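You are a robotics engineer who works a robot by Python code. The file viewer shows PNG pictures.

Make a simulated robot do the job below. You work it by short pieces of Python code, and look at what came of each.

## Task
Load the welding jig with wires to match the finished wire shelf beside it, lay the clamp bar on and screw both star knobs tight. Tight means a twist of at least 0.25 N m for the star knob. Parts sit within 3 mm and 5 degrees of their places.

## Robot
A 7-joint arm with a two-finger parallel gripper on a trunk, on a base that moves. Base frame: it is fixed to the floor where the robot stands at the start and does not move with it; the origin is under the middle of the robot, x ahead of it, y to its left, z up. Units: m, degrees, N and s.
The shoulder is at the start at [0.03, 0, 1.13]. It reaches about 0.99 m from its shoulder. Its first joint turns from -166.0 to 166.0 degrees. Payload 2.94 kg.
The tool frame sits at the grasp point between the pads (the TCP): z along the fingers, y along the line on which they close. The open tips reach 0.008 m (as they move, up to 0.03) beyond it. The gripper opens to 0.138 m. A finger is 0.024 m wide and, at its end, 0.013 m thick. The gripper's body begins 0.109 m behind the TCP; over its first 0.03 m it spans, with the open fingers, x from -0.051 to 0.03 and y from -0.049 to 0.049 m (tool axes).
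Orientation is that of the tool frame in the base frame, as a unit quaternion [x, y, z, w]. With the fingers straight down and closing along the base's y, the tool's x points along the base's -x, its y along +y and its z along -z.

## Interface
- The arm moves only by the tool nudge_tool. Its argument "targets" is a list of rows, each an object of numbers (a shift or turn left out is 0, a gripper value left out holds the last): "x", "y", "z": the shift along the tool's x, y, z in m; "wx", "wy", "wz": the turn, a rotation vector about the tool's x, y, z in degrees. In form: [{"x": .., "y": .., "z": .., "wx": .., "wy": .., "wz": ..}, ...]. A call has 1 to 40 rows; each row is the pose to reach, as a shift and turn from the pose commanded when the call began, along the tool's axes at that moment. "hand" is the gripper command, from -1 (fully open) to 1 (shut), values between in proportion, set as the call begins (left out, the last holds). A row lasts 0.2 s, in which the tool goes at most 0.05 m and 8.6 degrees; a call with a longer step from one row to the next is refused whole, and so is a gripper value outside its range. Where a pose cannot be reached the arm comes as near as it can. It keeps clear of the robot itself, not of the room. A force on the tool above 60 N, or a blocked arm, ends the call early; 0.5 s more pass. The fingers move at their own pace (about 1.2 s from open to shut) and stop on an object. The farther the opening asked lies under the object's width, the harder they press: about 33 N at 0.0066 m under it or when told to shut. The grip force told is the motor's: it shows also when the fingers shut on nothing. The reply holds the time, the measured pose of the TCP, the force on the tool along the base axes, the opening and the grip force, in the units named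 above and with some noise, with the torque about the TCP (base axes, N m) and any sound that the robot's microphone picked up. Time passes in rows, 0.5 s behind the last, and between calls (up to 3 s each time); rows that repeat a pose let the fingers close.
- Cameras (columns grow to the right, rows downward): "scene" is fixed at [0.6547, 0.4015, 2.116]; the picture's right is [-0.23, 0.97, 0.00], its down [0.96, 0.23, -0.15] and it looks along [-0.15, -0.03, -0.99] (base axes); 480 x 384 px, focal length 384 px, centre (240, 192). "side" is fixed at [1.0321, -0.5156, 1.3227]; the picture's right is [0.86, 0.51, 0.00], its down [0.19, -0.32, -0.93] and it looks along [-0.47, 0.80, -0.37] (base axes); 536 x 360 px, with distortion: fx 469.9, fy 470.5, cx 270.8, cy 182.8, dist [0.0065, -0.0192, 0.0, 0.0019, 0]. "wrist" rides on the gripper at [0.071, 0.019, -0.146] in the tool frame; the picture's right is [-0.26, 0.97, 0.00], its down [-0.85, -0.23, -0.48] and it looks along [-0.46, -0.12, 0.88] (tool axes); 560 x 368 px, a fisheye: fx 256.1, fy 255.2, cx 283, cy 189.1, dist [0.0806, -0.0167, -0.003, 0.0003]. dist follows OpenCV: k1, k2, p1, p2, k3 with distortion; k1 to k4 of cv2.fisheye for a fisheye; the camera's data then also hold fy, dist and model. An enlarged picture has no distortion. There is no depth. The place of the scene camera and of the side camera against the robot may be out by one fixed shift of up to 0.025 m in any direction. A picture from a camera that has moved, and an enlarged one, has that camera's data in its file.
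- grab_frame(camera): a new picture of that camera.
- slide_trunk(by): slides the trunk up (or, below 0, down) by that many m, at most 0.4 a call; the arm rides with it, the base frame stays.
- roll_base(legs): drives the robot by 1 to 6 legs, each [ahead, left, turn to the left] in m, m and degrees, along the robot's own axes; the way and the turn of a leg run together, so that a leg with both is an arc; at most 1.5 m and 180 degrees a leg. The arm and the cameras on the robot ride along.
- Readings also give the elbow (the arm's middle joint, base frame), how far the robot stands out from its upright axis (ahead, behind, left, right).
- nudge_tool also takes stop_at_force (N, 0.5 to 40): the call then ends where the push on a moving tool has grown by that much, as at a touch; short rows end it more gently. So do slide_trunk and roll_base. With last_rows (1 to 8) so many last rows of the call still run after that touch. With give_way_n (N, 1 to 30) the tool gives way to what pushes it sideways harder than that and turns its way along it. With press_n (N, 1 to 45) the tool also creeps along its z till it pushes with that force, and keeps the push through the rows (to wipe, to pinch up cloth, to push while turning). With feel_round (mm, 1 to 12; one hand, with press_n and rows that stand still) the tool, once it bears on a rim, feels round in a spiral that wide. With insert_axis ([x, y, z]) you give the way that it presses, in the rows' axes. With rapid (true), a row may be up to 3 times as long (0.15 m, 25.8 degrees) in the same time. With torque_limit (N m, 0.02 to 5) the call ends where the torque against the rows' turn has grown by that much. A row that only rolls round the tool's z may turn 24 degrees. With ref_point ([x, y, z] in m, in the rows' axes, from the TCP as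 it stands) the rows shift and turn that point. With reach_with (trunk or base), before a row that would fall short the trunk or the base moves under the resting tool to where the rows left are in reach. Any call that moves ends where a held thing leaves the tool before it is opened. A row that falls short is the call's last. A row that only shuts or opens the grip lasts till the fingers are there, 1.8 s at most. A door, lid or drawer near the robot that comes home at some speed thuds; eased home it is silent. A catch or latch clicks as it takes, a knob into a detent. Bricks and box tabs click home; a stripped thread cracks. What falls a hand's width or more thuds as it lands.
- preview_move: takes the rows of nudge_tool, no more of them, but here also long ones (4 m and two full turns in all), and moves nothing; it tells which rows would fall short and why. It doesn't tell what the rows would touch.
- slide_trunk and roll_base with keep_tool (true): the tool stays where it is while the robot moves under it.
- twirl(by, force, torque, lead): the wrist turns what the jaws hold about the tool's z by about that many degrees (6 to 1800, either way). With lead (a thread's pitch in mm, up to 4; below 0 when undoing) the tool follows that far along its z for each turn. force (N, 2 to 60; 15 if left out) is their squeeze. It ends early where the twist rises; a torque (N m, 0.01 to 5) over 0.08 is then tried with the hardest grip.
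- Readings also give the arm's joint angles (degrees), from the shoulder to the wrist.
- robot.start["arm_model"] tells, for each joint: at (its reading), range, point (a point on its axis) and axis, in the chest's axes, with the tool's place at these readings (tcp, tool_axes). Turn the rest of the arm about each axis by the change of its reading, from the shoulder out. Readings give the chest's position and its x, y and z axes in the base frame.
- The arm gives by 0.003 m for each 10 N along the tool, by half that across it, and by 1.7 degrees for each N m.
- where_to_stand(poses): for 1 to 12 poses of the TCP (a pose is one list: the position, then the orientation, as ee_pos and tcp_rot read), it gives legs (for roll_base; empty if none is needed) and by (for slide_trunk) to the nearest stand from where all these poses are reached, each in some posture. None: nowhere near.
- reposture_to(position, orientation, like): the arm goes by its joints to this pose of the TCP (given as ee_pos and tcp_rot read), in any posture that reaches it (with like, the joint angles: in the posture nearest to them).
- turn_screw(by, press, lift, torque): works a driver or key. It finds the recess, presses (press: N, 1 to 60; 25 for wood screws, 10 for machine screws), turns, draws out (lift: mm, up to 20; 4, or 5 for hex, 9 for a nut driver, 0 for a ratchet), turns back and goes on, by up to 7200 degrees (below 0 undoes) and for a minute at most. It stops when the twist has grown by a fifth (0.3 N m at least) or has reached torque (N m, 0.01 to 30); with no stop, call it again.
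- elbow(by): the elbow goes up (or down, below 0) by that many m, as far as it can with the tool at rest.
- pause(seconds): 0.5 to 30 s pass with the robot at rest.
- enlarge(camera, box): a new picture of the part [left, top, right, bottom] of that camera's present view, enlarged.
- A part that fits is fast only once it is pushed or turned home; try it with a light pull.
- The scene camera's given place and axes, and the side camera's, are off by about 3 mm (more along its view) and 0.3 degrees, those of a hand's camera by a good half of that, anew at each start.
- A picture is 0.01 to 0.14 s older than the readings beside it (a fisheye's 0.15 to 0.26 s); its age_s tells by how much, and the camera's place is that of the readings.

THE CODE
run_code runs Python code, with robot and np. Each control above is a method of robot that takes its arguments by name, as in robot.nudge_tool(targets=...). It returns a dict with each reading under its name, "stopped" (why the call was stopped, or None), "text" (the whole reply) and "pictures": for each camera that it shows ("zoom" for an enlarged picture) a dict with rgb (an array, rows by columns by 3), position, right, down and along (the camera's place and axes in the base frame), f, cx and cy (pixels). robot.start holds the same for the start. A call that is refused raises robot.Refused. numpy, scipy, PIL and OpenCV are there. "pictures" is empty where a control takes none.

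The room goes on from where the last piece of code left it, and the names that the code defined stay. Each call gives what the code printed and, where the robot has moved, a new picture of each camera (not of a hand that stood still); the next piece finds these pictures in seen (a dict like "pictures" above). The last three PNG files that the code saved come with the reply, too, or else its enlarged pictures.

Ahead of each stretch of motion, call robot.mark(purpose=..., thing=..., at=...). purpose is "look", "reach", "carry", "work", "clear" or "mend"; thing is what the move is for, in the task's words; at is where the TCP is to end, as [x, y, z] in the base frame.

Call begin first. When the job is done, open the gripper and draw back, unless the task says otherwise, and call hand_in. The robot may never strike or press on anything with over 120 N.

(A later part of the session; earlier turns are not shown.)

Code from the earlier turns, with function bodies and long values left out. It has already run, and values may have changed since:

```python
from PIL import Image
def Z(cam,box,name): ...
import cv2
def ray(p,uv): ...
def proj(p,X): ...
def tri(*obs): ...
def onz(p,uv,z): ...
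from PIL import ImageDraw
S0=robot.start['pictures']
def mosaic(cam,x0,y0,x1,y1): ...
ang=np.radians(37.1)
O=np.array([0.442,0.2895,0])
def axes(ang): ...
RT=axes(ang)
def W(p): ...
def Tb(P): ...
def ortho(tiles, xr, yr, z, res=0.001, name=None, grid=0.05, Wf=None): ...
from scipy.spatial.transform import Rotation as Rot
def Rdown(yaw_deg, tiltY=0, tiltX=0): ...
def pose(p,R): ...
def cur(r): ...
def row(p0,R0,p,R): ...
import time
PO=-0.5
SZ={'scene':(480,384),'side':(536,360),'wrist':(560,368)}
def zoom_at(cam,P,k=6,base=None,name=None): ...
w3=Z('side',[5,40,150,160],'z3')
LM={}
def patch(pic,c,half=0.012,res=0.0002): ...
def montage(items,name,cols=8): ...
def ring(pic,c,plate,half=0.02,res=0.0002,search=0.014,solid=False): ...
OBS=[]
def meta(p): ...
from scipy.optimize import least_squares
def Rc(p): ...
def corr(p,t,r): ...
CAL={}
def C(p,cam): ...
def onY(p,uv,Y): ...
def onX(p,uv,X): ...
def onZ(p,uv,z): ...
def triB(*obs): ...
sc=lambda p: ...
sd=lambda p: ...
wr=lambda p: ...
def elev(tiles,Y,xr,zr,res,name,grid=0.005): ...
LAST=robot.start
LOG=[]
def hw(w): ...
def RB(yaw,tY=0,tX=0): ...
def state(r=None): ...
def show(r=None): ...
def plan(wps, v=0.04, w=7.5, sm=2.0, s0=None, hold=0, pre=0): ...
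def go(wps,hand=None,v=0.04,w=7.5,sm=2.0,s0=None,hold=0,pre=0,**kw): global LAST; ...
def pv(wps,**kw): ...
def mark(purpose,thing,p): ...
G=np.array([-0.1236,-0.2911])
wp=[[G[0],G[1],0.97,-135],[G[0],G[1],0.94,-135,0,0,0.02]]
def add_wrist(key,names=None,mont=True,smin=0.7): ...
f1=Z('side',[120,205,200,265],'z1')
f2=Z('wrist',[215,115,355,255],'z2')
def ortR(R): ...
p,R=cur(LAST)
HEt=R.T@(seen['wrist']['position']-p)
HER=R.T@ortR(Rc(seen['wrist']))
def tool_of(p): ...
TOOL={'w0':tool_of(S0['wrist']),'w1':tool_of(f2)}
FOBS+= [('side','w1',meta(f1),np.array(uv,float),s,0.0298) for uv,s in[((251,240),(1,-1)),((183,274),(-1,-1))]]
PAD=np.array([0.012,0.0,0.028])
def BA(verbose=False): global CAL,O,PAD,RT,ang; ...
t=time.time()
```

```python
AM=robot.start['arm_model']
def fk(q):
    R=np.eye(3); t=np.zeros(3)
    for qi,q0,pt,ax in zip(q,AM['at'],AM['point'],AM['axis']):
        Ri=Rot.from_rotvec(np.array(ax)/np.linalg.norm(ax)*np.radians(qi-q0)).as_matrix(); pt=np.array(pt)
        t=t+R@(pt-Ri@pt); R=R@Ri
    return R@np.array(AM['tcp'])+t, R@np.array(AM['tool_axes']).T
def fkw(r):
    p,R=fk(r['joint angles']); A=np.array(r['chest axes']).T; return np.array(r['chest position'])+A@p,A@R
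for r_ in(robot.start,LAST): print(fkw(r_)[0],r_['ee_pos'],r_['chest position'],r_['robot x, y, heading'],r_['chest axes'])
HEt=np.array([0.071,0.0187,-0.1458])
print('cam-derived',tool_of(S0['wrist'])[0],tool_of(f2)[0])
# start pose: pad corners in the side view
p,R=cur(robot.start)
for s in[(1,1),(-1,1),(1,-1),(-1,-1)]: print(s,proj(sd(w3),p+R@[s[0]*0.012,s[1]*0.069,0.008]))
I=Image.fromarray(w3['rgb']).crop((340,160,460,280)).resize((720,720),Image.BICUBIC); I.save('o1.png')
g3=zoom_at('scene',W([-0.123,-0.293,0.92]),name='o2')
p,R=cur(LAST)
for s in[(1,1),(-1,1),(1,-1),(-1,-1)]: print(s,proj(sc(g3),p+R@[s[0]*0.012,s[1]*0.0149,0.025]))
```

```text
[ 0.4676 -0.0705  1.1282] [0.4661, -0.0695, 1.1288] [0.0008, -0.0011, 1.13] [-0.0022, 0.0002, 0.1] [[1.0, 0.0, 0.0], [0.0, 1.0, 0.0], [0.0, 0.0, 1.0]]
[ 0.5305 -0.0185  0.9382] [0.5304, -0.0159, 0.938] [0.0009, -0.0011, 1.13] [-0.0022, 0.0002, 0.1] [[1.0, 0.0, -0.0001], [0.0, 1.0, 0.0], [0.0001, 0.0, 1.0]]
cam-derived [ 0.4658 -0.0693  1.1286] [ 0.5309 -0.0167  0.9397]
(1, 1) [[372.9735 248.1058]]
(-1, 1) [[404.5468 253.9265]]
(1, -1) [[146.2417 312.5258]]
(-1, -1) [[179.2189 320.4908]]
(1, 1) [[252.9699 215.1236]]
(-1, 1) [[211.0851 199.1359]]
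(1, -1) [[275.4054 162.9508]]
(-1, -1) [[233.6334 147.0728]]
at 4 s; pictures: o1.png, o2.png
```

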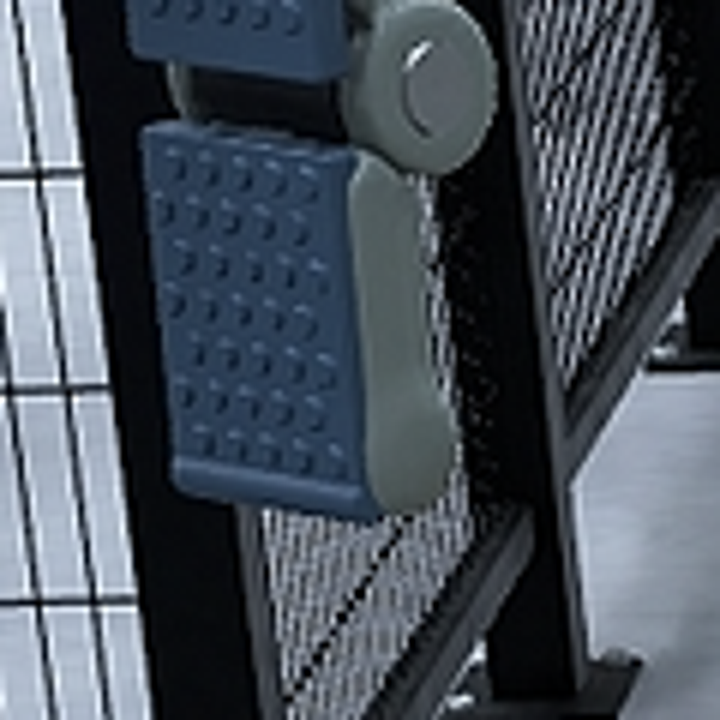

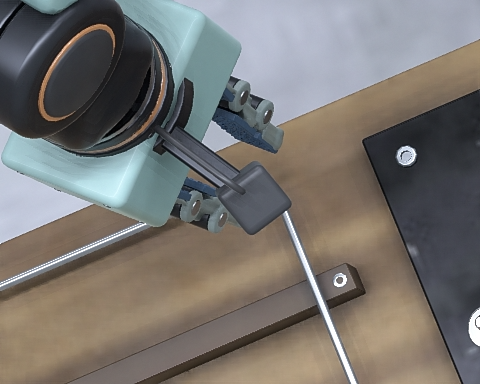

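```python
import inspect
TOOL={'w0':tool_of(S0['wrist']),'w1':tool_of(f2)}
FOBS+=[('side','w0',meta(w3),np.array(uv,float),s,0.138) for uv,s in[((368.6,241.5),(1,1)),((401.8,246.6),(-1,1))]]
FOBS+=[('scene','w1',meta(g3),np.array((272.,152.)),(1,-1),0.0298)]
WKT,WKR=0.0012,0.2
def tipdz(w): # tip advance relative to w=0.03, linkage arc
    return np.interp(w,[0,0.03,0.06,0.138],[0.0005,0,-0.003,-0.021])
def BA(verbose=False):
    global O,ang,RT,CAL,PAD
    names=sorted(LM); wk=sorted(TOOL); O0=O.copy(); a0=ang; L0={k:v.copy() for k,v in LM.items()}
    def unpack(x):
        d={}; d['O']=O0+[x[0],x[1],0]; d['ang']=a0+x[2]
        d['scene']=x[3:9]; d['side']=x[9:15]; d['wrist']=x[15:21]; d['shift']=x[21:24]; d['pad']=np.array([0.012,0,0.028])+x[24:27]; d['zo']=0.008+x[27]
        i=28; d['wk']={k:x[i+6*j:i+6*j+6] for j,k in enumerate(wk)}; i+=6*len(wk)
        d['L']={n:L0[n]+x[i+3*j:i+3*j+3] for j,n in enumerate(names)}
        return d
    def f(x,rep=False):
        d=unpack(x); R=axes(d['ang']); r=[]; L=d['L']; out=[]; cams={}; tools={}
        for cam in('scene','side'): cams[cam]=corr(meta(S0[cam]),d[cam][:3],d[cam][3:])
        for k in wk:
            p,Rt=TOOL[k]; e=d['wk'][k]; p=p+e[:3]; Rt=Rot.from_rotvec(e[3:]).as_matrix()@Rt; tools[k]=(p,Rt); Rw=Rt@HER
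            cams[k]=corr(dict(position=p+Rt@HEt,right=Rw[:,0],down=Rw[:,1],along=Rw[:,2]),d['wrist'][:3],d['wrist'][3:])
        def res(ck,p,uv,P):
            q=cams[ck]; v=P-q['position']; zc=v@q['along']; dist=np.linalg.norm(v)
            return (np.array([v@q['right'],v@q['down']])/zc-(uv-[p['cx'],p['cy']])/p['f'])*zc*zc/dist
        for cam,n,p,uv in OBS:
            e=res(cam,p,uv,d['O']+R@L[n]); r+=list(e/(0.0002 if cam in('scene','side') else 0.00015)); out.append((cam,n,np.round(e*1000,2)))
        for cam,k,p,uv,(sx,sy),wd in FOBS:
            pt,Rt=tools[k]; P=pt+Rt@np.array([sx*d['pad'][0],sy*(wd/2+d['pad'][1]),d['zo'] if wd>0.13 else d['pad'][2]+tipdz(wd)])
            e=res(k if cam=='wrist' else cam,p,uv,P); r+=list(e/(0.0003 if cam!='scene' else 0.0008)); out.append((cam,k+str((sx,sy)),np.round(e*1000,2)))
        r+=list((d['pad']-[0.012,0,0.028])/[0.001,0.001,0.004])+[(d['zo']-0.008)/0.002]
        for cam in('scene','side'):
            tw=Rc(S0[cam])@d[cam][:3]-d['shift']; r+=list(tw/0.003)+list(d[cam][3:]/np.radians(0.25))
        r+=list(d['shift']/0.015)+list(d['wrist'][:3]/0.002)+list(d['wrist'][3:]/np.radians(0.17))
        for k in wk: r+=list(d['wk'][k][:3]/WKT)+list(d['wk'][k][3:]/np.radians(WKR))
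        for g in 'PFWHS':
            zs=np.array([L[n][2] for n in names if n[0]==g]); r+=list((zs-zs.mean())/0.00005)
        pa,pb=L['P+1+1'][0],L['P+1+1'][1]; r+=[(pa-0.110)/0.0002,(pb-0.215)/0.0002]
        for sx in(-1,1):
            for sy in(-1,1):
                q=L['P%+d%+d'%(sx,sy)]; r+=[(q[0]-sx*pa)/0.00005,(q[1]-sy*pb)/0.00005]
        for a_,b_ in [('F0','F1'),('F2','F3'),('W0','W1'),('W2','W3'),('H0','H1'),('H2','H3'),('H4','H5'),('S0','S2'),('S1','S3')]: r.append((L[a_][0]-L[b_][0])/0.0003)
        return out if rep else np.array(r)
    n=28+6*len(wk)+3*len(names)
    s=least_squares(f,np.zeros(n),x_scale=1e-3,max_nfev=8)
    d=unpack(s.x); O=d['O']; ang=d['ang']; RT=axes(ang); PAD=d['pad']
    for k in names: LM[k]=d['L'][k]
    CAL={k:d[k] for k in('scene','side','wrist','wk')}
    cov=np.linalg.inv(s.jac.T@s.jac); sd_=np.sqrt(np.diag(cov))
    print('cost',s.cost,'O',O,'+-',sd_[:2]*1000,'ang',np.degrees(ang),'+-',np.degrees(sd_[2]),'zP',LM['P+1+1'],'+-',sd_[28+6*len(wk)+3*names.index('P+1+1')+2]*1000)
    for k in('scene','side','wrist'): print(k,d[k][:3]*1000,np.degrees(d[k][3:]))
    for k in wk: print(k,d['wk'][k][:3]*1000,np.degrees(d['wk'][k][3:]))
    print('shift',d['shift']*1000,'pad',PAD*1000,'+-',sd_[24:27]*1000,'open tip',d['zo']*1000)
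    if verbose:
        for k in names: print(k,LM[k]*1000)
    print([o for o in f(s.x,True) if np.abs(o[2]).max()>0.35])
BA(True); show()
```

```text
cost 13.302549930699008 O [0.455  0.2925 0.    ] +- [1.1278 0.9249] ang 37.03443395829831 +- 0.12299185150128052 zP [0.1099 0.215  0.8768] +- 1.6142494894177777
scene [ 1.1897 14.1121  9.3177] [ 0.0678 -0.0975  0.1793]
side [15.1893 11.7338 -3.2016] [0.0523 0.0179 0.1057]
wrist [0.905  0.0314 1.1918] [-0.0355  0.0148  0.0532]
w0 [ 1.595   0.3569 -0.0083] [ 0.06   -0.0666 -0.0411]
w1 [-1.6852 -0.3741  0.0742] [-0.004   0.0659  0.0116]
shift [ 14.0917   2.6952 -10.3072] pad [12.1905  0.1239 28.5791] +- [0.136  0.1653 1.4073] open tip 6.652446343993827
F0 [ 100.0035 -272.0958  881.2908]
F1 [  99.9746 -488.1569  881.284 ]
F2 [ -59.9695 -272.0602  881.2881]
F3 [ -59.9862 -488.1252  881.2823]
H0 [385.1221 453.2291 881.2732]
H1 [385.1119 247.1048 881.2753]
H2 [320.0951 453.214  881.2712]
H3 [320.08   247.0551 881.2734]
H4 [215.0049 453.1298 881.2645]
H5 [215.0312 247.0484 881.2708]
P+1+1 [109.9437 215.0136 876.802 ]
P+1-1 [ 109.943  -215.016   876.7999]
P-1+1 [-109.9454  215.0153  876.8093]
P-1-1 [-109.9404 -215.0115  876.8056]
S0 [223.0412 119.9911 873.2473]
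S1 [177.0322 119.9702 873.247 ]
S2 [ 223.0472 -120.1093  873.2488]
S3 [ 177.0033 -120.0684  873.2487]
W0 [ 80.0374 453.1723 881.1875]
W1 [ 80.023  267.0854 881.1892]
W2 [-59.9855 453.0692 881.1802]
W3 [-59.9494 267.0607 881.187 ]
[('scene', 'w1(1, -1)', array([1.86, 0.6 ]))]
t 3.9 pos mm [-125.6 -291.6  938. ] yaw/tY/tX [-134.74   -0.02    0.23] F [-0.4 -0.2 -0.5] T [-0.026  0.032  0.   ] w 0.0298 g 0.1 stop None
   joints [-19.0, 34.5, -27.9, 100.3, 20.2, 50.5, 80.0] elbow [-0.305 -0.064  1.41 ] chest [-0.5394  0.0392  1.13  ]
    ["joints allow a turn about the tool's z of: [120.0, -310.0]"]
at 4 s; pictures: none, as the robot has not moved
```

```python
def toolk(k):
    p,Rt=TOOL[k]; e=CAL['wk'][k]; return p+e[:3],Rot.from_rotvec(e[3:]).as_matrix()@Rt
def camk(pic,k):
    p,Rt=toolk(k); Rw=Rt@HER; q=dict(pic); q.update(position=p+Rt@HEt,right=Rw[:,0],down=Rw[:,1],along=Rw[:,2])
    return corr(q,CAL['wrist'][:3],CAL['wrist'][3:])
def st_of(p,R): return state(dict(ee_pos=p,tcp_rot=Rot.from_matrix(R).as_quat()))
def statek(k): return st_of(*toolk(k))
print(statek('w1'))
def draw(name,xr,yr,res,polys):
    I=Image.open(name+'.png'); d=ImageDraw.Draw(I)
    for P,col in polys:
        P=np.array(P); d.line([((yr[1]-q[1])/res,(xr[1]-q[0])/res) for q in P],fill=col,width=1)
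    I.save(name+'.png')
def frame_pts(cx,cy,yaw,hx=0.095,hy=0.150,r=0.012,off=0):
    pts=[]
    for (sx,sy),a0 in zip([(1,1),(-1,1),(-1,-1),(1,-1)],[0,90,180,270]):
        for a in np.radians(np.linspace(a0,a0+90,7)): pts.append([sx*(hx-r)+(r+off)*np.cos(a),sy*(hy-r)+(r+off)*np.sin(a)])
    pts.append(pts[0]); c_,s_=np.cos(np.radians(yaw)),np.sin(np.radians(yaw))
    return np.array(pts)@np.array([[c_,s_],[-s_,c_]])+[cx,cy]
def finger_fp(s,wd):
    R=RB(*s[3:]); Rb=RT.T@R; out=[]
    for sy in(-1,1):
        out.append(np.array([s[:3]+Rb@[x,sy*y,PAD[2]] for x,y in[(-.012,wd/2),(.012,wd/2),(.012,wd/2+.013),(-.012,wd/2+.013),(-.012,wd/2)]]))
    return out
xr,yr=(-0.15,-0.07),(-0.34,-0.26)
_=ortho(camk(f2,'w1'),xr,yr,0.8832,0.0001,'o1',0.01)
G=np.array([-0.1237,-0.2913])
draw('o1',xr,yr,0.0001,[(frame_pts(0.020,-0.380,90,off=o),(255,0,0)) for o in(-0.00225,0.00225)]+[(q,(0,255,0)) for q in finger_fp(np.array([*G,0.9,-135,0,0]),0.0125)])
```

```text
[  -0.1273   -0.2918    0.9397 -134.7264   -0.0715    0.265 ]
at 4 s; pictures: o1.png
```

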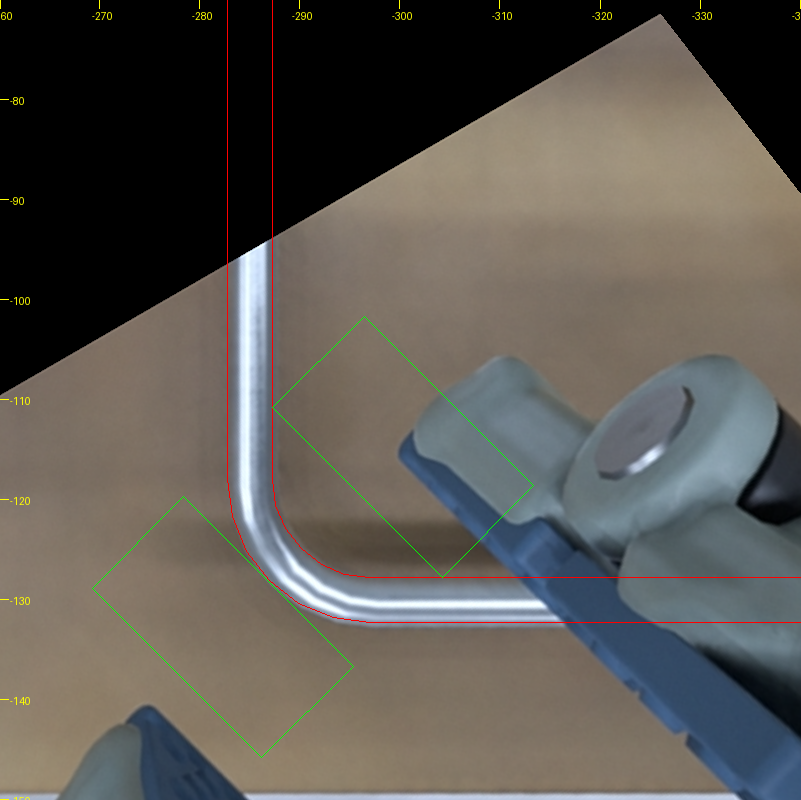

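```python
CMD=statek('w1')
def mv(wps,**kw):
    global CMD
    r=go(wps,s0=CMD.copy(),**kw); q=np.array((list(wps[-1])+[0,0])[:6],float)
    if r['stopped']: print('STOPPED; CMD must be re-estimated')
    CMD=q; d=state()-CMD; d[3]=(d[3]+180)%360-180; print('   reading-CMD',np.round(d[:3]*1000,1),np.round(d[3:],2)); return r
def grip(h,n=1):
    global LAST
    LAST=robot.nudge_tool(targets=[dict(x=0.)]*n,hand=h); LOG.append(LAST); show(); return LAST
mark('reach','wire frame',[*G,0.9067])
mv([[*G,0.918,-135],[*G,0.9067,-135,0,0,0.012]],v=0.02)
grip(1.0)
mark('carry','wire frame',[*G,0.93])
mv([[*G,0.93,-135]],v=0.012)
q1=Z('side',[120,225,380,360],'z1'); q2=Z('wrist',[215,115,355,255],'z2')
```

```text
t 5.2 pos mm [-123.3 -291.3  905.7] yaw/tY/tX [-135.31   -0.02    0.23] F [ 0.5 -0.  -0.2] T [ 0.02  0.01 -0.01] w 0.0298 g 0.1 stop None
   joints [-18.1, 37.7, -26.4, 100.9, 22.1, 46.8, 79.3] elbow [-0.29  -0.073  1.396] chest [-0.5394  0.0392  1.13  ]
    ["joints allow a turn about the tool's z of: [120.0, -310.0]"]
   reading-CMD [ 0.4  0.  -1. ] [-0.31 -0.02  0.23]
t 6.0 pos mm [-123.1 -290.8  905.5] yaw/tY/tX [-135.06    0.14   -0.33] F [ 0.44 -1.08 -0.6 ] T [ 0.018 -0.026  0.03 ] w 0.0134 g 32.7 stop None
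   joints [-18.4, 37.5, -26.5, 101.4, 22.0, 46.1, 79.4] elbow [-0.289 -0.071  1.398] chest [-0.5394  0.0392  1.13  ]
    ['mean force: [0.36, 0.08, 0.15]', "joints allow a turn about the tool's z of: [120.0, -310.0]"]
t 7.0 pos mm [-122.5 -289.6  930.7] yaw/tY/tX [-135.31   -0.11   -0.12] F [-0.28  0.46 -1.3 ] T [ 0.078  0.104 -0.04 ] w 0.0134 g 32.9 stop None
   joints [-19.4, 35.3, -27.7, 100.5, 20.6, 49.3, 80.8] elbow [-0.298 -0.064  1.407] chest [-0.5394  0.0392  1.13  ]
    ["joints allow a turn about the tool's z of: [120.0, -310.0]"]
   reading-CMD [1.2 1.7 0.7] [-0.31 -0.11 -0.12]
z1 (357, 536, 3) {'position': array([ 1.0321, -0.5156,  1.3227]), 'right': array([0.8591, 0.5118, 0.    ]), 'down': array([ 0.1913, -0.3211, -0.9275]), 'along': array([-0.4747,  0.7969, -0.3737]), 'f': 968.4, 'cx': 311.3, 'cy': -22.8, 'age_s': 0.076}
z2 (560, 560, 3) {'position': array([0.5606, 0.056 , 1.0759]), 'right': array([ 0.9169, -0.3991,  0.0017]), 'down': array([-0.3515, -0.8057,  0.4768]), 'along': array([-0.189 , -0.4378, -0.879 ]), 'f': 980.6, 'cx': 271.6, 'cy': 296.9, 'age_s': 0.25}
at 7 s; pictures: scene, wrist, side, z1.png, z2.png
```

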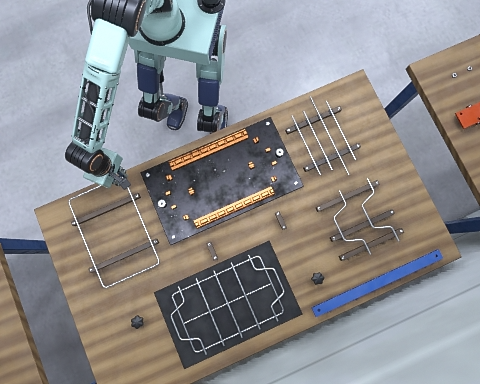

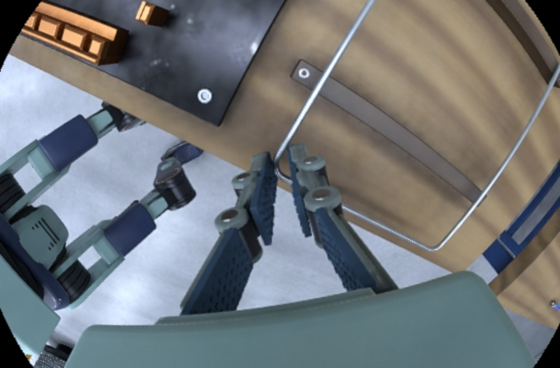

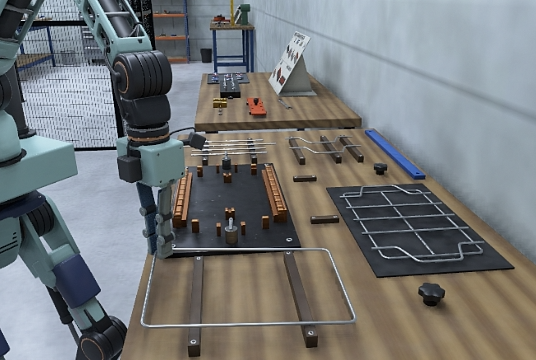

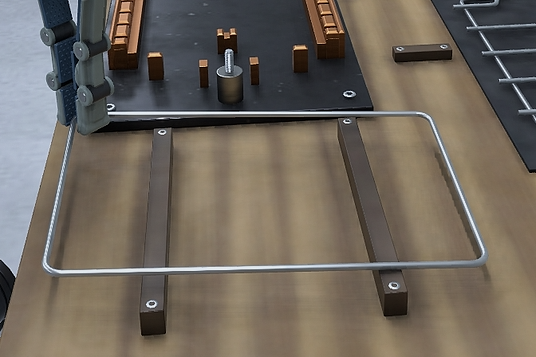

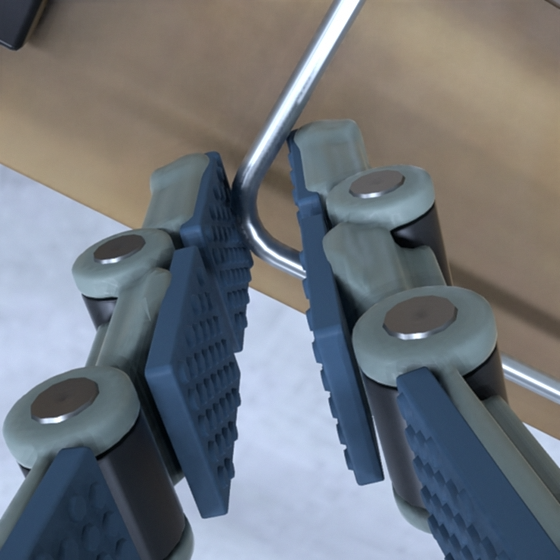

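```python
def tiles_for(cam,Pw,k=6,key=None,maxn=14):
    if cam=='wrist':
        base=robot.grab_frame(camera='wrist')['pictures']['wrist']; base=camk(base,key) if key else wr(base)
    else: base=C(S0[cam],cam)
    uv=proj(base,Pw); w,h=SZ[cam]; bw,bh=(w/k,h/k) if cam!='wrist' else (h/k*1.3,h/k*1.3)
    ok=(uv[:,0]>3)&(uv[:,0]<w-3)&(uv[:,1]>3)&(uv[:,1]<h-3)
    if cam=='wrist':
        d=Pw-base['position']; ok&=(d@base['along'])/np.linalg.norm(d,axis=1)>0.6; ok&=uv[:,1]<290
    uv=uv[ok]; out=[]
    while len(uv) and len(out)<maxn:
        cand=uv; cnt=[((np.abs(uv-c_)<[bw*0.4,bh*0.38]).all(1)) for c_ in cand]
        sc_=[m.sum() if m[0] else -1 for m in cnt]; i=int(np.argmax(sc_)); c_=cand[i]
        x=float(np.clip(c_[0]-bw/2,0,w-bw)); y=float(np.clip(c_[1]-bh/2,0,h-bh))
        try:
            p=robot.enlarge(camera=cam,box=[int(x),int(y),int(x+bw),int(y+bh)])['pictures']['zoom']
            out.append(C(p,cam) if cam!='wrist' else (camk(p,key) if key else wr(p)))
        except robot.Refused as e: pass
        uv=uv[~cnt[i]]
    return out
def posed(x,P): return np.array(P)@Rot.from_euler('xyz',x[3:6],degrees=True).as_matrix().T+x[:3]
def segs_of(poly,step=0.014):
    out=[]
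    for a_,b_ in zip(poly[:-1],poly[1:]):
        a_,b_=np.array(a_,float),np.array(b_,float); L=np.linalg.norm(b_-a_)
        if L<0.01: continue
        n=max(1,int(L/step))
        for i in range(n): out.append((a_+(b_-a_)*i/n,a_+(b_-a_)*(i+1)/n))
    return out
def wire_meas(tiles,x,segs,search,r=0.00225):
    M=[]
    for a_,b_ in segs:
        A,B=W(posed(x,a_)),W(posed(x,b_)); m=(A+B)/2; best=None
        for t in tiles:
            h,w=t['rgb'].shape[:2]; uv=proj(t,np.array([A,B])); mg=min(uv[:,0].min(),w-uv[:,0].max(),uv[:,1].min(),h-uv[:,1].max())
            if mg>12 and(best is None or mg>best[0]): best=(mg,t)
        if best is None: continue
        t=best[1]; v=m-t['position']; n=np.cross(B-A,v); n/=np.linalg.norm(n)
        o=np.arange(-search-r-0.001,search+r+0.001,0.0001); s=np.linspace(0,1,16)
        P=A+(B-A)*s[:,None,None]+n*o[None,:,None]; uv=proj(t,P.reshape(-1,3)).reshape(16,-1,2).astype(np.float32)
        pr=cv2.remap(t['rgb'].astype(np.float32),uv[...,0]+PO,uv[...,1]+PO,cv2.INTER_LINEAR,borderMode=cv2.BORDER_REPLICATE).mean(0)
        from scipy.ndimage import gaussian_filter1d as gf
        chrom=(pr[:,2]-pr[:,0])/(pr.sum(1)+60)*300; lum=np.log(pr.mean(1)+25)*50
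        gc=gf(chrom,2,order=1); gl=gf(lum,2,order=1); k=int(round(r/0.0001))
        el=np.maximum(gc,0)+np.abs(gl)*0.7; er=np.maximum(-gc,0)+np.abs(gl)*0.7
        sco=np.sqrt(el[:-2*k]*er[2*k:]); oo=o[k:-k]; sco[np.abs(oo)>search]=0; i=sco.argmax()
        M.append(((a_+b_)/2,m+n*oo[i],n,sco[i]))
    return M
def fit_wire(tilesets,x0,segs,free=(0,1,2,3,4,5),searches=(0.008,0.003,0.0015),prior=None,verbose=True):
    x=np.array(x0,float); free=list(free); x00=x.copy()
    for s_ in searches:
        Ms=[wire_meas(t,x,segs,s_) for t in tilesets]; M=[m for q in Ms for m in q if m[3]>0.5]
        Pm=np.array([m[0] for m in M]); Q=np.array([m[1] for m in M]); N=np.array([m[2] for m in M])
        def f(d):
            y=x.copy(); y[free]+=d; e=((W(posed(y,Pm))-Q)*N).sum(1)/0.0003
            pr=(y-x00)[free]/np.array(prior or [0.05,0.05,0.05,10,10,10])[free]
            return np.r_[e,pr]
        s=least_squares(f,np.zeros(len(free)),loss='soft_l1',x_scale=np.array([1e-3]*3+[0.3]*3)[free]); s=least_squares(f,s.x,loss='cauchy',x_scale=np.array([1e-3]*3+[0.3]*3)[free])
        x[free]+=s.x; e=np.abs(s.fun[:len(M)])*0.3
    if verbose: print('fit',np.round(x[:3]*1000,2),np.round(x[3:],2),'n',[len(q) for q in Ms],'inl',int((e<0.5).sum()),'/',len(M),'med',round(float(np.median(e)),2))
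    return x
def overlay(pic,polys,name=None):
    I=Image.fromarray(pic['rgb']); d=ImageDraw.Draw(I)
    for P,col in polys: d.line([tuple(u+PO) for u in proj(pic,W(P))],fill=col,width=1)
    if name: I.save(name+'.png')
    return np.array(I)
FR=np.c_[frame_pts(0,0,0),np.zeros(29)]; FRS=segs_of(FR)
cs=[(q1,(428,118)),(q1,(484,262)),(q1,(47,271))]
x0=np.array([0.02,-0.38,0.895,0,0,90.])
Pw=W(posed(x0,[(a_+b_)/2 for a_,b_ in FRS]))
ts=[tiles_for('scene',Pw,k=4),tiles_for('side',Pw,k=3)]
# initial guess: tilt about the pinched corner
for tl in (2,4):
    Rr=Rot.from_rotvec(np.radians(tl)*np.array([0.707,0.707,0])); c0=np.array([*G,0.9065])
    x0=np.r_[c0+Rr.apply([0.1437,-0.0887,0]),(Rr*Rot.from_euler('z',90,degrees=True)).as_euler('xyz',degrees=True)]
    xf=fit_wire(ts,x0,FRS)
    print(np.round(posed(xf,[[.095,.15,0],[-.095,.15,0],[-.095,-.15,0],[.095,-.15,0],[-0.095,-0.08,0],[0.095,-0.08,0]])*1000,1))
_=overlay(sd(q1),[(posed(xf,FR),(255,0,0))],'o1')
```

```text
fit [  20.1 -376.9  894.2] [ 3.64 -2.87 90.04] n [60, 60] inl 108 / 114 med 0.1
[[-129.7 -282.6  908.5]
 [-129.5 -472.4  899. ]
 [ 169.9 -471.2  879.9]
 [ 169.7 -281.4  889.4]
 [ 100.  -471.5  884.4]
 [  99.9 -281.7  893.9]]
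fit [  20.1  -376.89  894.2 ] [ 3.65 -2.87 90.05] n [60, 60] inl 108 / 114 med 0.09
[[-129.7 -282.6  908.5]
 [-129.5 -472.4  899. ]
 [ 169.9 -471.2  879.9]
 [ 169.7 -281.4  889.4]
 [ 100.  -471.4  884.4]
 [  99.9 -281.7  893.9]]
at 7 s; pictures: o1.png
```

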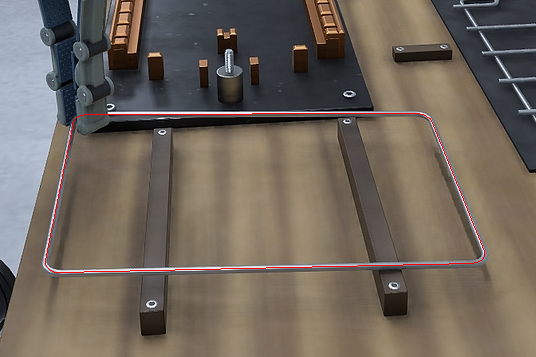

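```python
def frame_fit(x0,cams=('scene','side'),k=(4,3),**kw):
    Pw=W(posed(x0,[(a_+b_)/2 for a_,b_ in FRS]))
    ts=[tiles_for(c_,Pw,k=kk) for c_,kk in zip(cams,k)]
    return ts
CN=[[.095,.15,0],[-.095,.15,0],[-.095,-.15,0],[.095,-.15,0],[-0.095,-0.0875,0]]
mark('carry','wire frame',[*G,0.955])
mv([[*G,0.955,-135]],v=0.015,hold=2)
def guess(tl,zc):
    Rr=Rot.from_rotvec(np.radians(tl)*np.array([0.62,0.785,0])); c0=np.array([G[0],G[1]+0.0025,zc])
    return np.r_[c0+Rr.apply([0.1437,-0.0887,0]),(Rr*Rot.from_euler('z',90,degrees=True)).as_euler('xyz',degrees=True)]
ts=frame_fit(guess(7,0.9325))
for tl in(5,7,9.5):
    xf=fit_wire(ts,guess(tl,0.9325),FRS); print(np.round(posed(xf,CN)*1000,1))
q1=Z('side',[120,225,380,360],'z1'); q2=Z('wrist',[215,115,355,255],'z2')
```

```text
t 8.2 pos mm [-124.3 -289.   952.8] yaw/tY/tX [-135.22    0.02   -0.23] F [ 0.68 -0.26 -0.8 ] T [ 0.006  0.058 -0.02 ] w 0.0134 g 32.8 stop None
   joints [-20.2, 32.9, -28.7, 99.8, 19.2, 52.0, 81.7] elbow [-0.309 -0.054  1.415] chest [-0.5394  0.0392  1.13  ]
    ['mean force: [0.23, -0.14, -0.31]', "joints allow a turn about the tool's z of: [120.0, -310.0]"]
   reading-CMD [-0.6  2.3 -2.2] [-0.22  0.02 -0.23]
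fit [  18.6  -374.97  905.17] [ 7.19 -6.08 90.08] n [60, 60] inl 112 / 115 med 0.07
[[-130.3 -282.7  933.9]
 [-130.1 -471.6  913.8]
 [ 167.5 -467.2  876.4]
 [ 167.3 -278.3  896.6]
 [ 105.5 -468.2  884.2]]
fit [  18.6  -374.98  905.17] [ 7.18 -6.09 90.08] n [60, 60] inl 112 / 115 med 0.06
[[-130.3 -282.7  933.9]
 [-130.1 -471.6  913.7]
 [ 167.5 -467.3  876.4]
 [ 167.3 -278.3  896.6]
 [ 105.5 -468.2  884.2]]
fit [  18.62 -374.96  905.16] [ 7.19 -6.08 90.08] n [60, 60] inl 112 / 115 med 0.07
[[-130.3 -282.7  933.9]
 [-130.1 -471.6  913.8]
 [ 167.6 -467.2  876.4]
 [ 167.3 -278.3  896.6]
 [ 105.6 -468.1  884.2]]
z1 (357, 536, 3) {'position': array([ 1.0321, -0.5156,  1.3227]), 'right': array([0.8591, 0.5118, 0.    ]), 'down': array([ 0.1913, -0.3211, -0.9275]), 'along': array([-0.4747,  0.7969, -0.3737]), 'f': 968.4, 'cx': 311.3, 'cy': -22.8, 'age_s': 0.066}
z2 (560, 560, 3) {'position': array([0.5606, 0.055 , 1.1007]), 'right': array([ 0.9173, -0.3983,  0.0049]), 'down': array([-0.352 , -0.805 ,  0.4776]), 'along': array([-0.1862, -0.4398, -0.8786]), 'f': 980.6, 'cx': 271.6, 'cy': 296.9, 'age_s': 0.24}
at 8 s; pictures: scene, wrist, side, z1.png, z2.png
```

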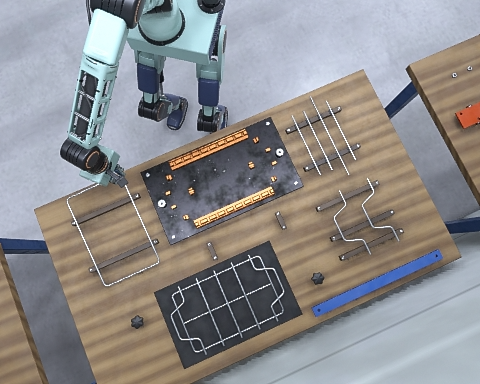

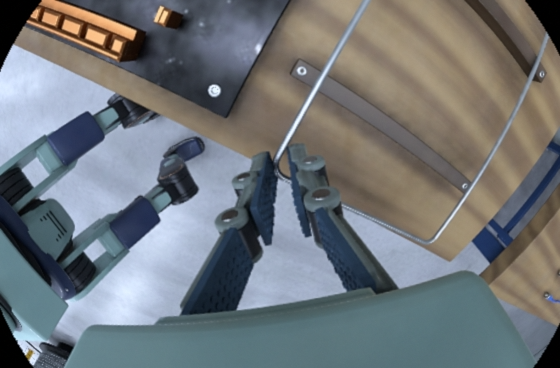

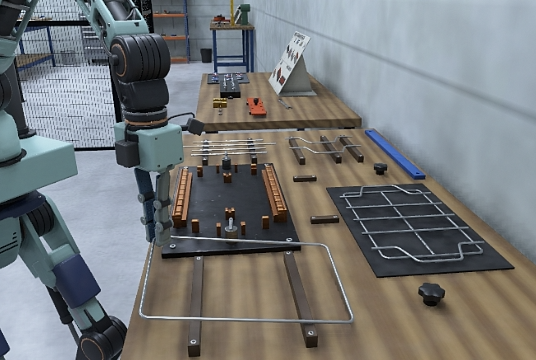

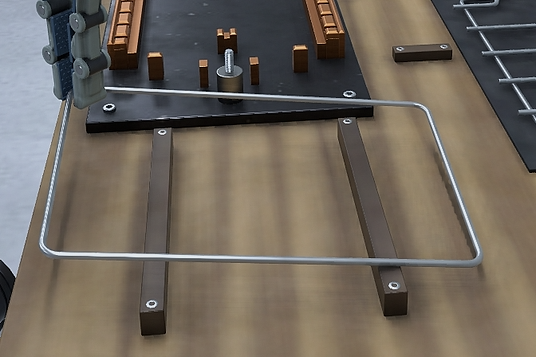

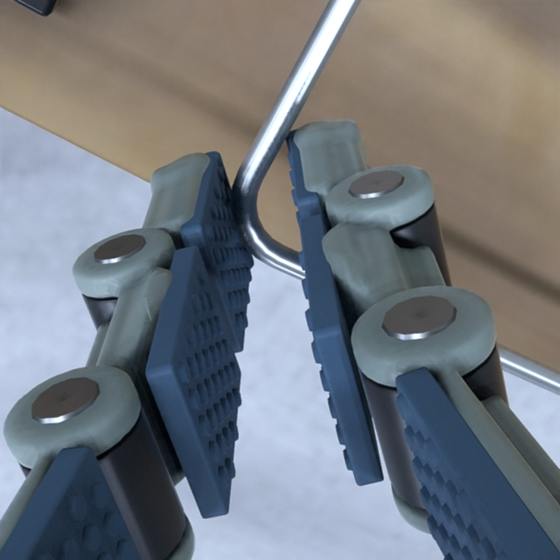

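```python
mark('mend','wire frame',[*G,0.9072])
mv([[G[0],G[1]-0.001,0.915,-135],[G[0],G[1]-0.001,0.9072,-135,0,0,0.01]],v=0.02)
grip(hw(0.03))
G2=np.array([0.020,-0.284])
mark('mend','wire frame',[*G2,0.925])
mv([[G[0],G[1],0.932,-135,0,0,0.02],[G2[0],G2[1],0.935,-180],[*G2,0.926,-180,0,0,0.015]],hold=1)
ts=frame_fit([0.02,-0.379,0.8835,0,0,90]); xf=fit_wire(ts,[0.02,-0.379,0.8835,0,0,90],FRS); print(np.round(posed(xf,CN)*1000,1))
TOOL['w2']=tool_of(robot.grab_frame(camera='wrist')['pictures']['wrist'])
add_wrist('w2')
q1=zoom_at('side',W([*G2,0.905]),name='z1'); q2=Z('wrist',[215,115,355,255],'z2')
```

```text
t 9.7 pos mm [-123.9 -291.6  908.4] yaw/tY/tX [-135.15    0.24   -0.21] F [ 0.36 -0.02 -0.3 ] T [-0.052 -0.136  0.   ] w 0.0134 g 32.6 stop None
   joints [-18.3, 37.3, -26.4, 101.3, 21.9, 46.1, 79.5] elbow [-0.287 -0.068  1.396] chest [-0.5395  0.0393  1.13  ]
    ["joints allow a turn about the tool's z of: [120.0, -310.0]"]
   reading-CMD [-0.2  0.7  1.2] [-0.15  0.24 -0.21]
t 10.2 pos mm [-123.8 -291.7  908.4] yaw/tY/tX [-135.15    0.37   -0.32] F [ 0.22  0.46 -0.2 ] T [-0.034 -0.012  0.   ] w 0.0307 g 0.2 stop None
   joints [-18.3, 37.2, -26.4, 101.4, 21.9, 46.1, 79.5] elbow [-0.287 -0.068  1.396] chest [-0.5394  0.0392  1.13  ]
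    ['mean force: [-0.24, -0.02, -0.25]', "joints allow a turn about the tool's z of: [120.0, -310.0]"]
t 12.5 pos mm [  22.8 -283.4  924.4] yaw/tY/tX [179.69  -0.11  -0.33] F [-0.58 -0.44 -1.2 ] T [ 0.    0.   -0.02] w 0.0307 g 0.0 stop None
   joints [-26.5, 54.3, -34.9, 69.6, 30.5, 65.0, 133.7] elbow [-0.213 -0.054  1.318] chest [-0.5397  0.0393  1.13  ]
    ["joints allow a turn about the tool's z of: [50.0, -350.0]"]
   reading-CMD [ 2.8  0.6 -1.6] [-0.31 -0.11 -0.33]
fit [  21.53 -377.01  883.85] [ 0.03  0.01 91.12] n [60, 60] inl 101 / 106 med 0.13
[[-130.3 -285.   883.9]
 [-126.6 -474.9  883.9]
 [ 173.4 -469.1  883.8]
 [ 169.6 -279.1  883.8]
 [ 110.9 -470.3  883.8]]
w2 P-1-1 [ 2.04 -2.87] 0.92
w2 P+1-1 [-0.04 -3.03] 0.83
w2 F0 [-0.2  -2.53] 0.94
w2 F2 [ 0.91 -2.24] 0.94
w2 F3 [-0.35 -1.29] 0.84
w2 S3 [-0.09 -3.37] 0.91
z2 (560, 560, 3) {'position': array([0.7113, 0.1077, 1.0705]), 'right': array([ 0.3671, -0.9302,  0.0081]), 'down': array([-0.8196, -0.3193,  0.4757]), 'along': array([-0.4399, -0.1813, -0.8795]), 'f': 980.6, 'cx': 271.6, 'cy': 296.9, 'age_s': 0.228}
at 13 s; pictures: scene, wrist, side, m_w.png, z1.png, z2.png
```

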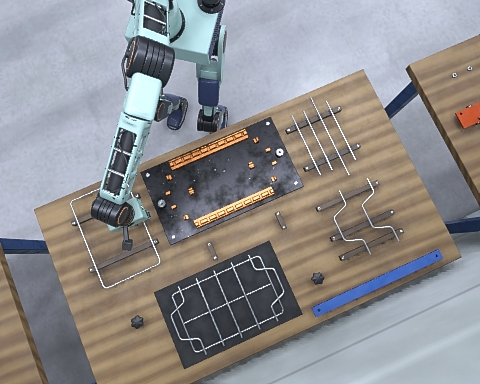

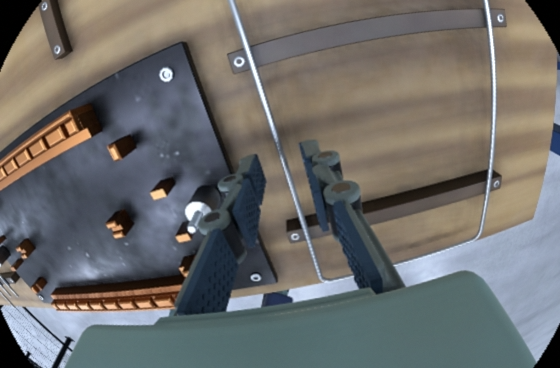

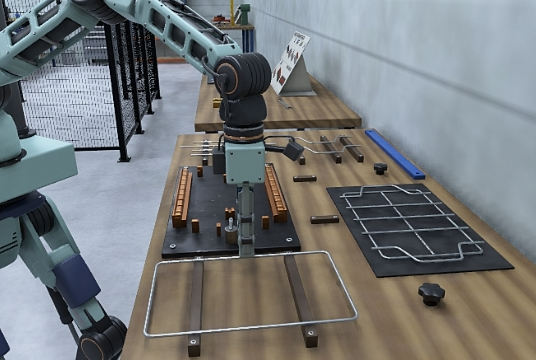

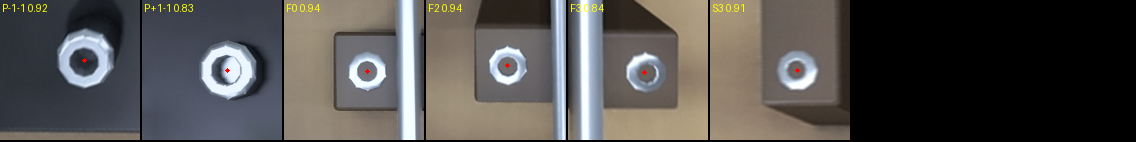

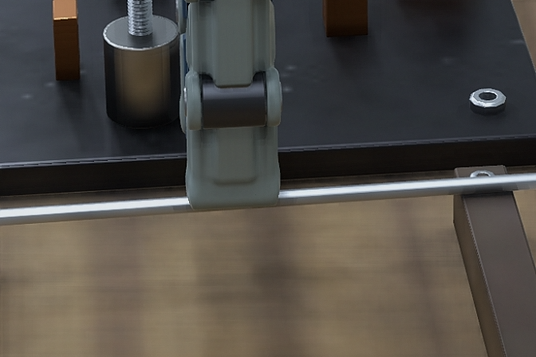

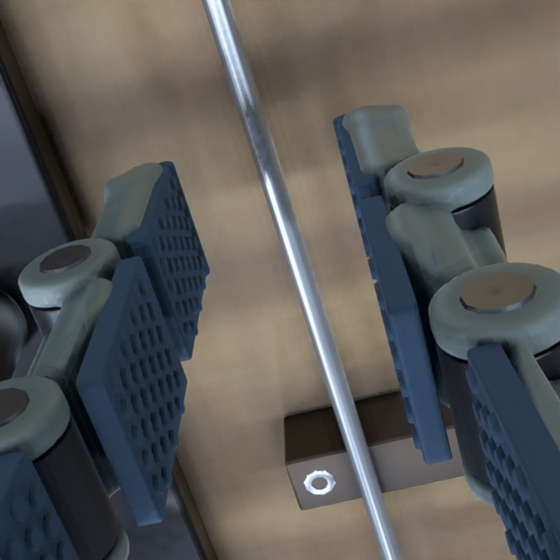

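```python
FOBS+= [('wrist','w2',meta(q2),np.array(uv,float),s,0.0307) for uv,s in[((173.5,161),(1,-1)),((210.5,273),(-1,-1)),((332.5,118.5),(1,1))]]
BA(); print(statek('w2'),CMD)
ts=frame_fit(xf); xf=fit_wire(ts,xf,FRS)
gp=posed(xf,[0.095,0,0]); print(gp)
CMD=statek('w2'); yw=-180+(xf[5]-90)
zg=gp[2]-0.013+PAD[2]+0.0005
mark('reach','wire frame',[gp[0],gp[1],zg])
mv([[gp[0],gp[1],zg,yw]],v=0.015)
grip(1.0)
mark('carry','wire frame',[gp[0],gp[1],zg+0.04])
mv([[gp[0],gp[1],zg+0.04,yw]],v=0.02)
def guessB(tl,top,yaw=91.1):
    Rr=Rot.from_euler('z',yaw,degrees=True)*Rot.from_euler('y',-tl,degrees=True)
    return np.r_[np.array(top)-Rr.apply([0.095,0,0]),Rr.as_euler('xyz',degrees=True)]
top=gp+[0,0,0.04]
ts=frame_fit(guessB(8,top))
for tl in(3,7,12):
    xg=fit_wire(ts,guessB(tl,top),FRS)
q1=Z('side',[120,225,380,360],'z1'); q2=Z('wrist',[215,115,355,255],'z2')
```

```text
cost 16.92949551317524 O [0.4557 0.2919 0.    ] +- [0.9137 0.7739] ang 36.974784378791355 +- 0.11456672225222667 zP [0.1099 0.215  0.8765] +- 1.5234784889454378
scene [ 0.2579 14.3732  9.5723] [ 0.0518 -0.0907  0.239 ]
side [14.3456 12.2492 -3.9036] [0.0488 0.0768 0.1216]
wrist [ 1.0182 -0.2076  1.0786] [-0.1208 -0.0018  0.0456]
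w0 [ 1.887  -0.2584 -0.3451] [ 0.0914  0.0042 -0.1002]
w1 [-1.3896 -0.9783 -0.2839] [-0.0132  0.0569 -0.0478]
w2 [-0.588   1.2257  0.6965] [-0.0021  0.2334  0.1054]
shift [ 14.1579   1.7085 -10.5556] pad [12.1974  0.0893 28.4839] +- [0.1135 0.1262 1.4025] open tip 6.615500134185623
[('side', 'w0(-1, 1)', array([-0.37,  0.21])), ('scene', 'w1(1, -1)', array([1.91, 0.62]))]
[  0.0225  -0.2818   0.9253 179.9303  -0.2599  -0.3443] [   0.02    -0.284    0.926 -180.       0.       0.   ]
fit [  21.53 -376.95  883.56] [ 0.05  0.03 91.1 ] n [60, 60] inl 100 / 107 med 0.07
[ 0.0197 -0.282   0.8835]
t 13.8 pos mm [  18.6 -282.2  899.4] yaw/tY/tX [-179.16    0.18    0.18] F [-0.38 -0.34  0.5 ] T [0.028 0.004 0.01 ] w 0.0307 g 0.0 stop None
   joints [-25.7, 55.6, -33.6, 71.2, 31.4, 62.0, 131.4] elbow [-0.211 -0.054  1.308] chest [-0.5397  0.0396  1.13  ]
    ["joints allow a turn about the tool's z of: [50.0, -350.0]"]
   reading-CMD [-1.1 -0.2 -0.1] [-0.26  0.18  0.18]
t 14.5 pos mm [  18.6 -282.2  899.1] yaw/tY/tX [-179.05    0.22    0.29] F [ 0.54 -0.78  0.2 ] T [ 0.008 -0.006  0.03 ] w 0.0048 g 30.8 stop None
   joints [-25.7, 55.6, -33.5, 71.3, 31.4, 62.0, 131.3] elbow [-0.211 -0.054  1.308] chest [-0.5397  0.0396  1.13  ]
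    ['mean force: [0.2, 0.14, 0.08]', "joints allow a turn about the tool's z of: [50.0, -350.0]"]
t 16.0 pos mm [  18.3 -283.4  940.5] yaw/tY/tX [-179.16    0.22    0.29] F [-0.82 -0.26 -0.4 ] T [ 0.042 -0.044  0.01 ] w 0.0042 g 30.9 stop None
   joints [-25.9, 52.5, -34.7, 70.0, 29.9, 66.2, 132.2] elbow [-0.22  -0.055  1.329] chest [-0.5397  0.0396  1.13  ]
    ["joints allow a turn about the tool's z of: [50.0, -340.0]"]
   reading-CMD [-1.4 -1.4  1. ] [-0.26  0.22  0.29]
fit [  19.18 -375.86  903.96] [  0.08 -12.47  90.83] n [60, 60] inl 102 / 107 med 0.13
fit [  19.19 -375.87  903.99] [  0.07 -12.46  90.85] n [60, 60] inl 100 / 107 med 0.15
fit [  19.19 -375.86  903.96] [  0.07 -12.46  90.84] n [60, 60] inl 101 / 107 med 0.15
z1 (357, 536, 3) {'position': array([ 1.0321, -0.5156,  1.3227]), 'right': array([0.8591, 0.5118, 0.    ]), 'down': array([ 0.1913, -0.3211, -0.9275]), 'along': array([-0.4747,  0.7969, -0.3737]), 'f': 968.4, 'cx': 311.3, 'cy': -22.8, 'age_s': 0.121}
z2 (560, 560, 3) {'position': array([0.71  , 0.1043, 1.0867]), 'right': array([ 0.3846, -0.923 , -0.0048]), 'down': array([-0.8129, -0.3411,  0.4722]), 'along': array([-0.4376, -0.1777, -0.8815]), 'f': 980.6, 'cx': 271.6, 'cy': 296.9, 'age_s': 0.228}
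at 16 s; pictures: scene, wrist, side, z1.png, z2.png
```

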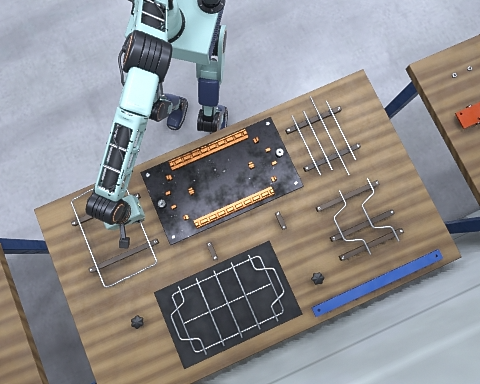

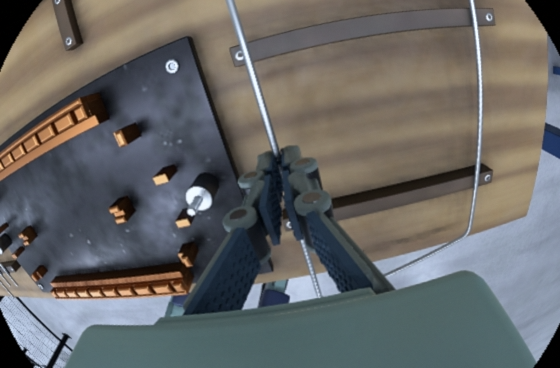

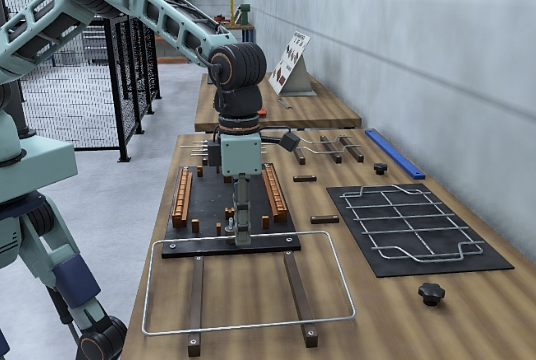

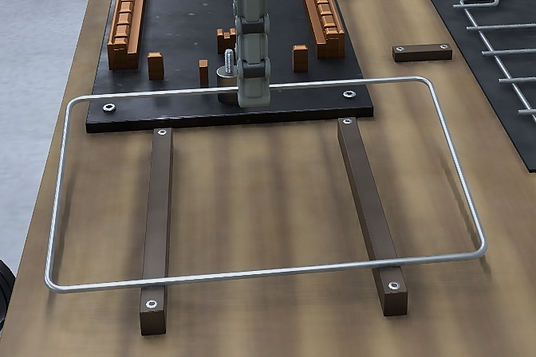

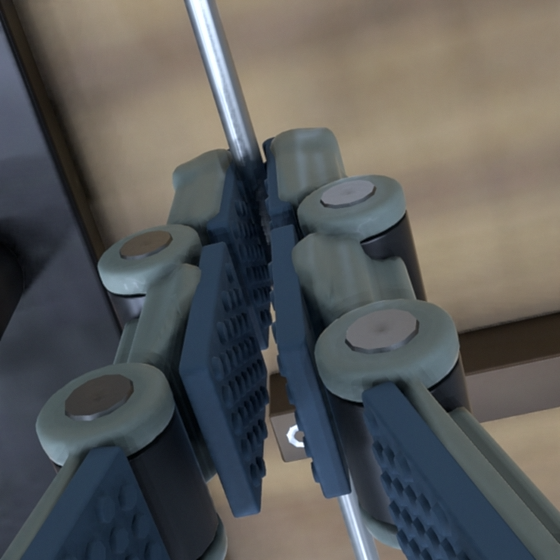

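```python
wp=[[0.0197,-0.295,1.00,yw,0,0,0.022],[0.0197,-0.322,1.05,yw,0,0,0.018],[0.0197,-0.33,1.09,yw,0,0,0.012],[0.015,-0.30,1.142,yw,0,0,0.018],[0.07,0.0,1.142,-90,0,0,0.026]]
pv(wp,s0=CMD.copy(),sm=2.5)
mark('carry','wire frame',wp[-1])
mv(wp,sm=2.5,hold=2)
```

```text
28 rows: every row is in reach
t 22.0 pos mm [  67.5   -1.9 1144.1] yaw/tY/tX [-90.05   0.41   0.2 ] F [ 0.2  0.1 -1.4] T [0.044 0.042 0.01 ] w 0.0042 g 30.4 stop None
   joints [-45.7, 35.1, -20.4, 60.6, 11.9, 85.6, 81.1] elbow [-0.283  0.048  1.405] chest [-0.5397  0.0396  1.1303]
    ['mean force: [-0.2, 0.07, -1.16]', "joints allow a turn about the tool's z of: [100.0, -270.0]"]
   reading-CMD [-2.5 -1.9  2.1] [-0.05  0.41  0.2 ]
at 22 s; pictures: scene, wrist, side
```

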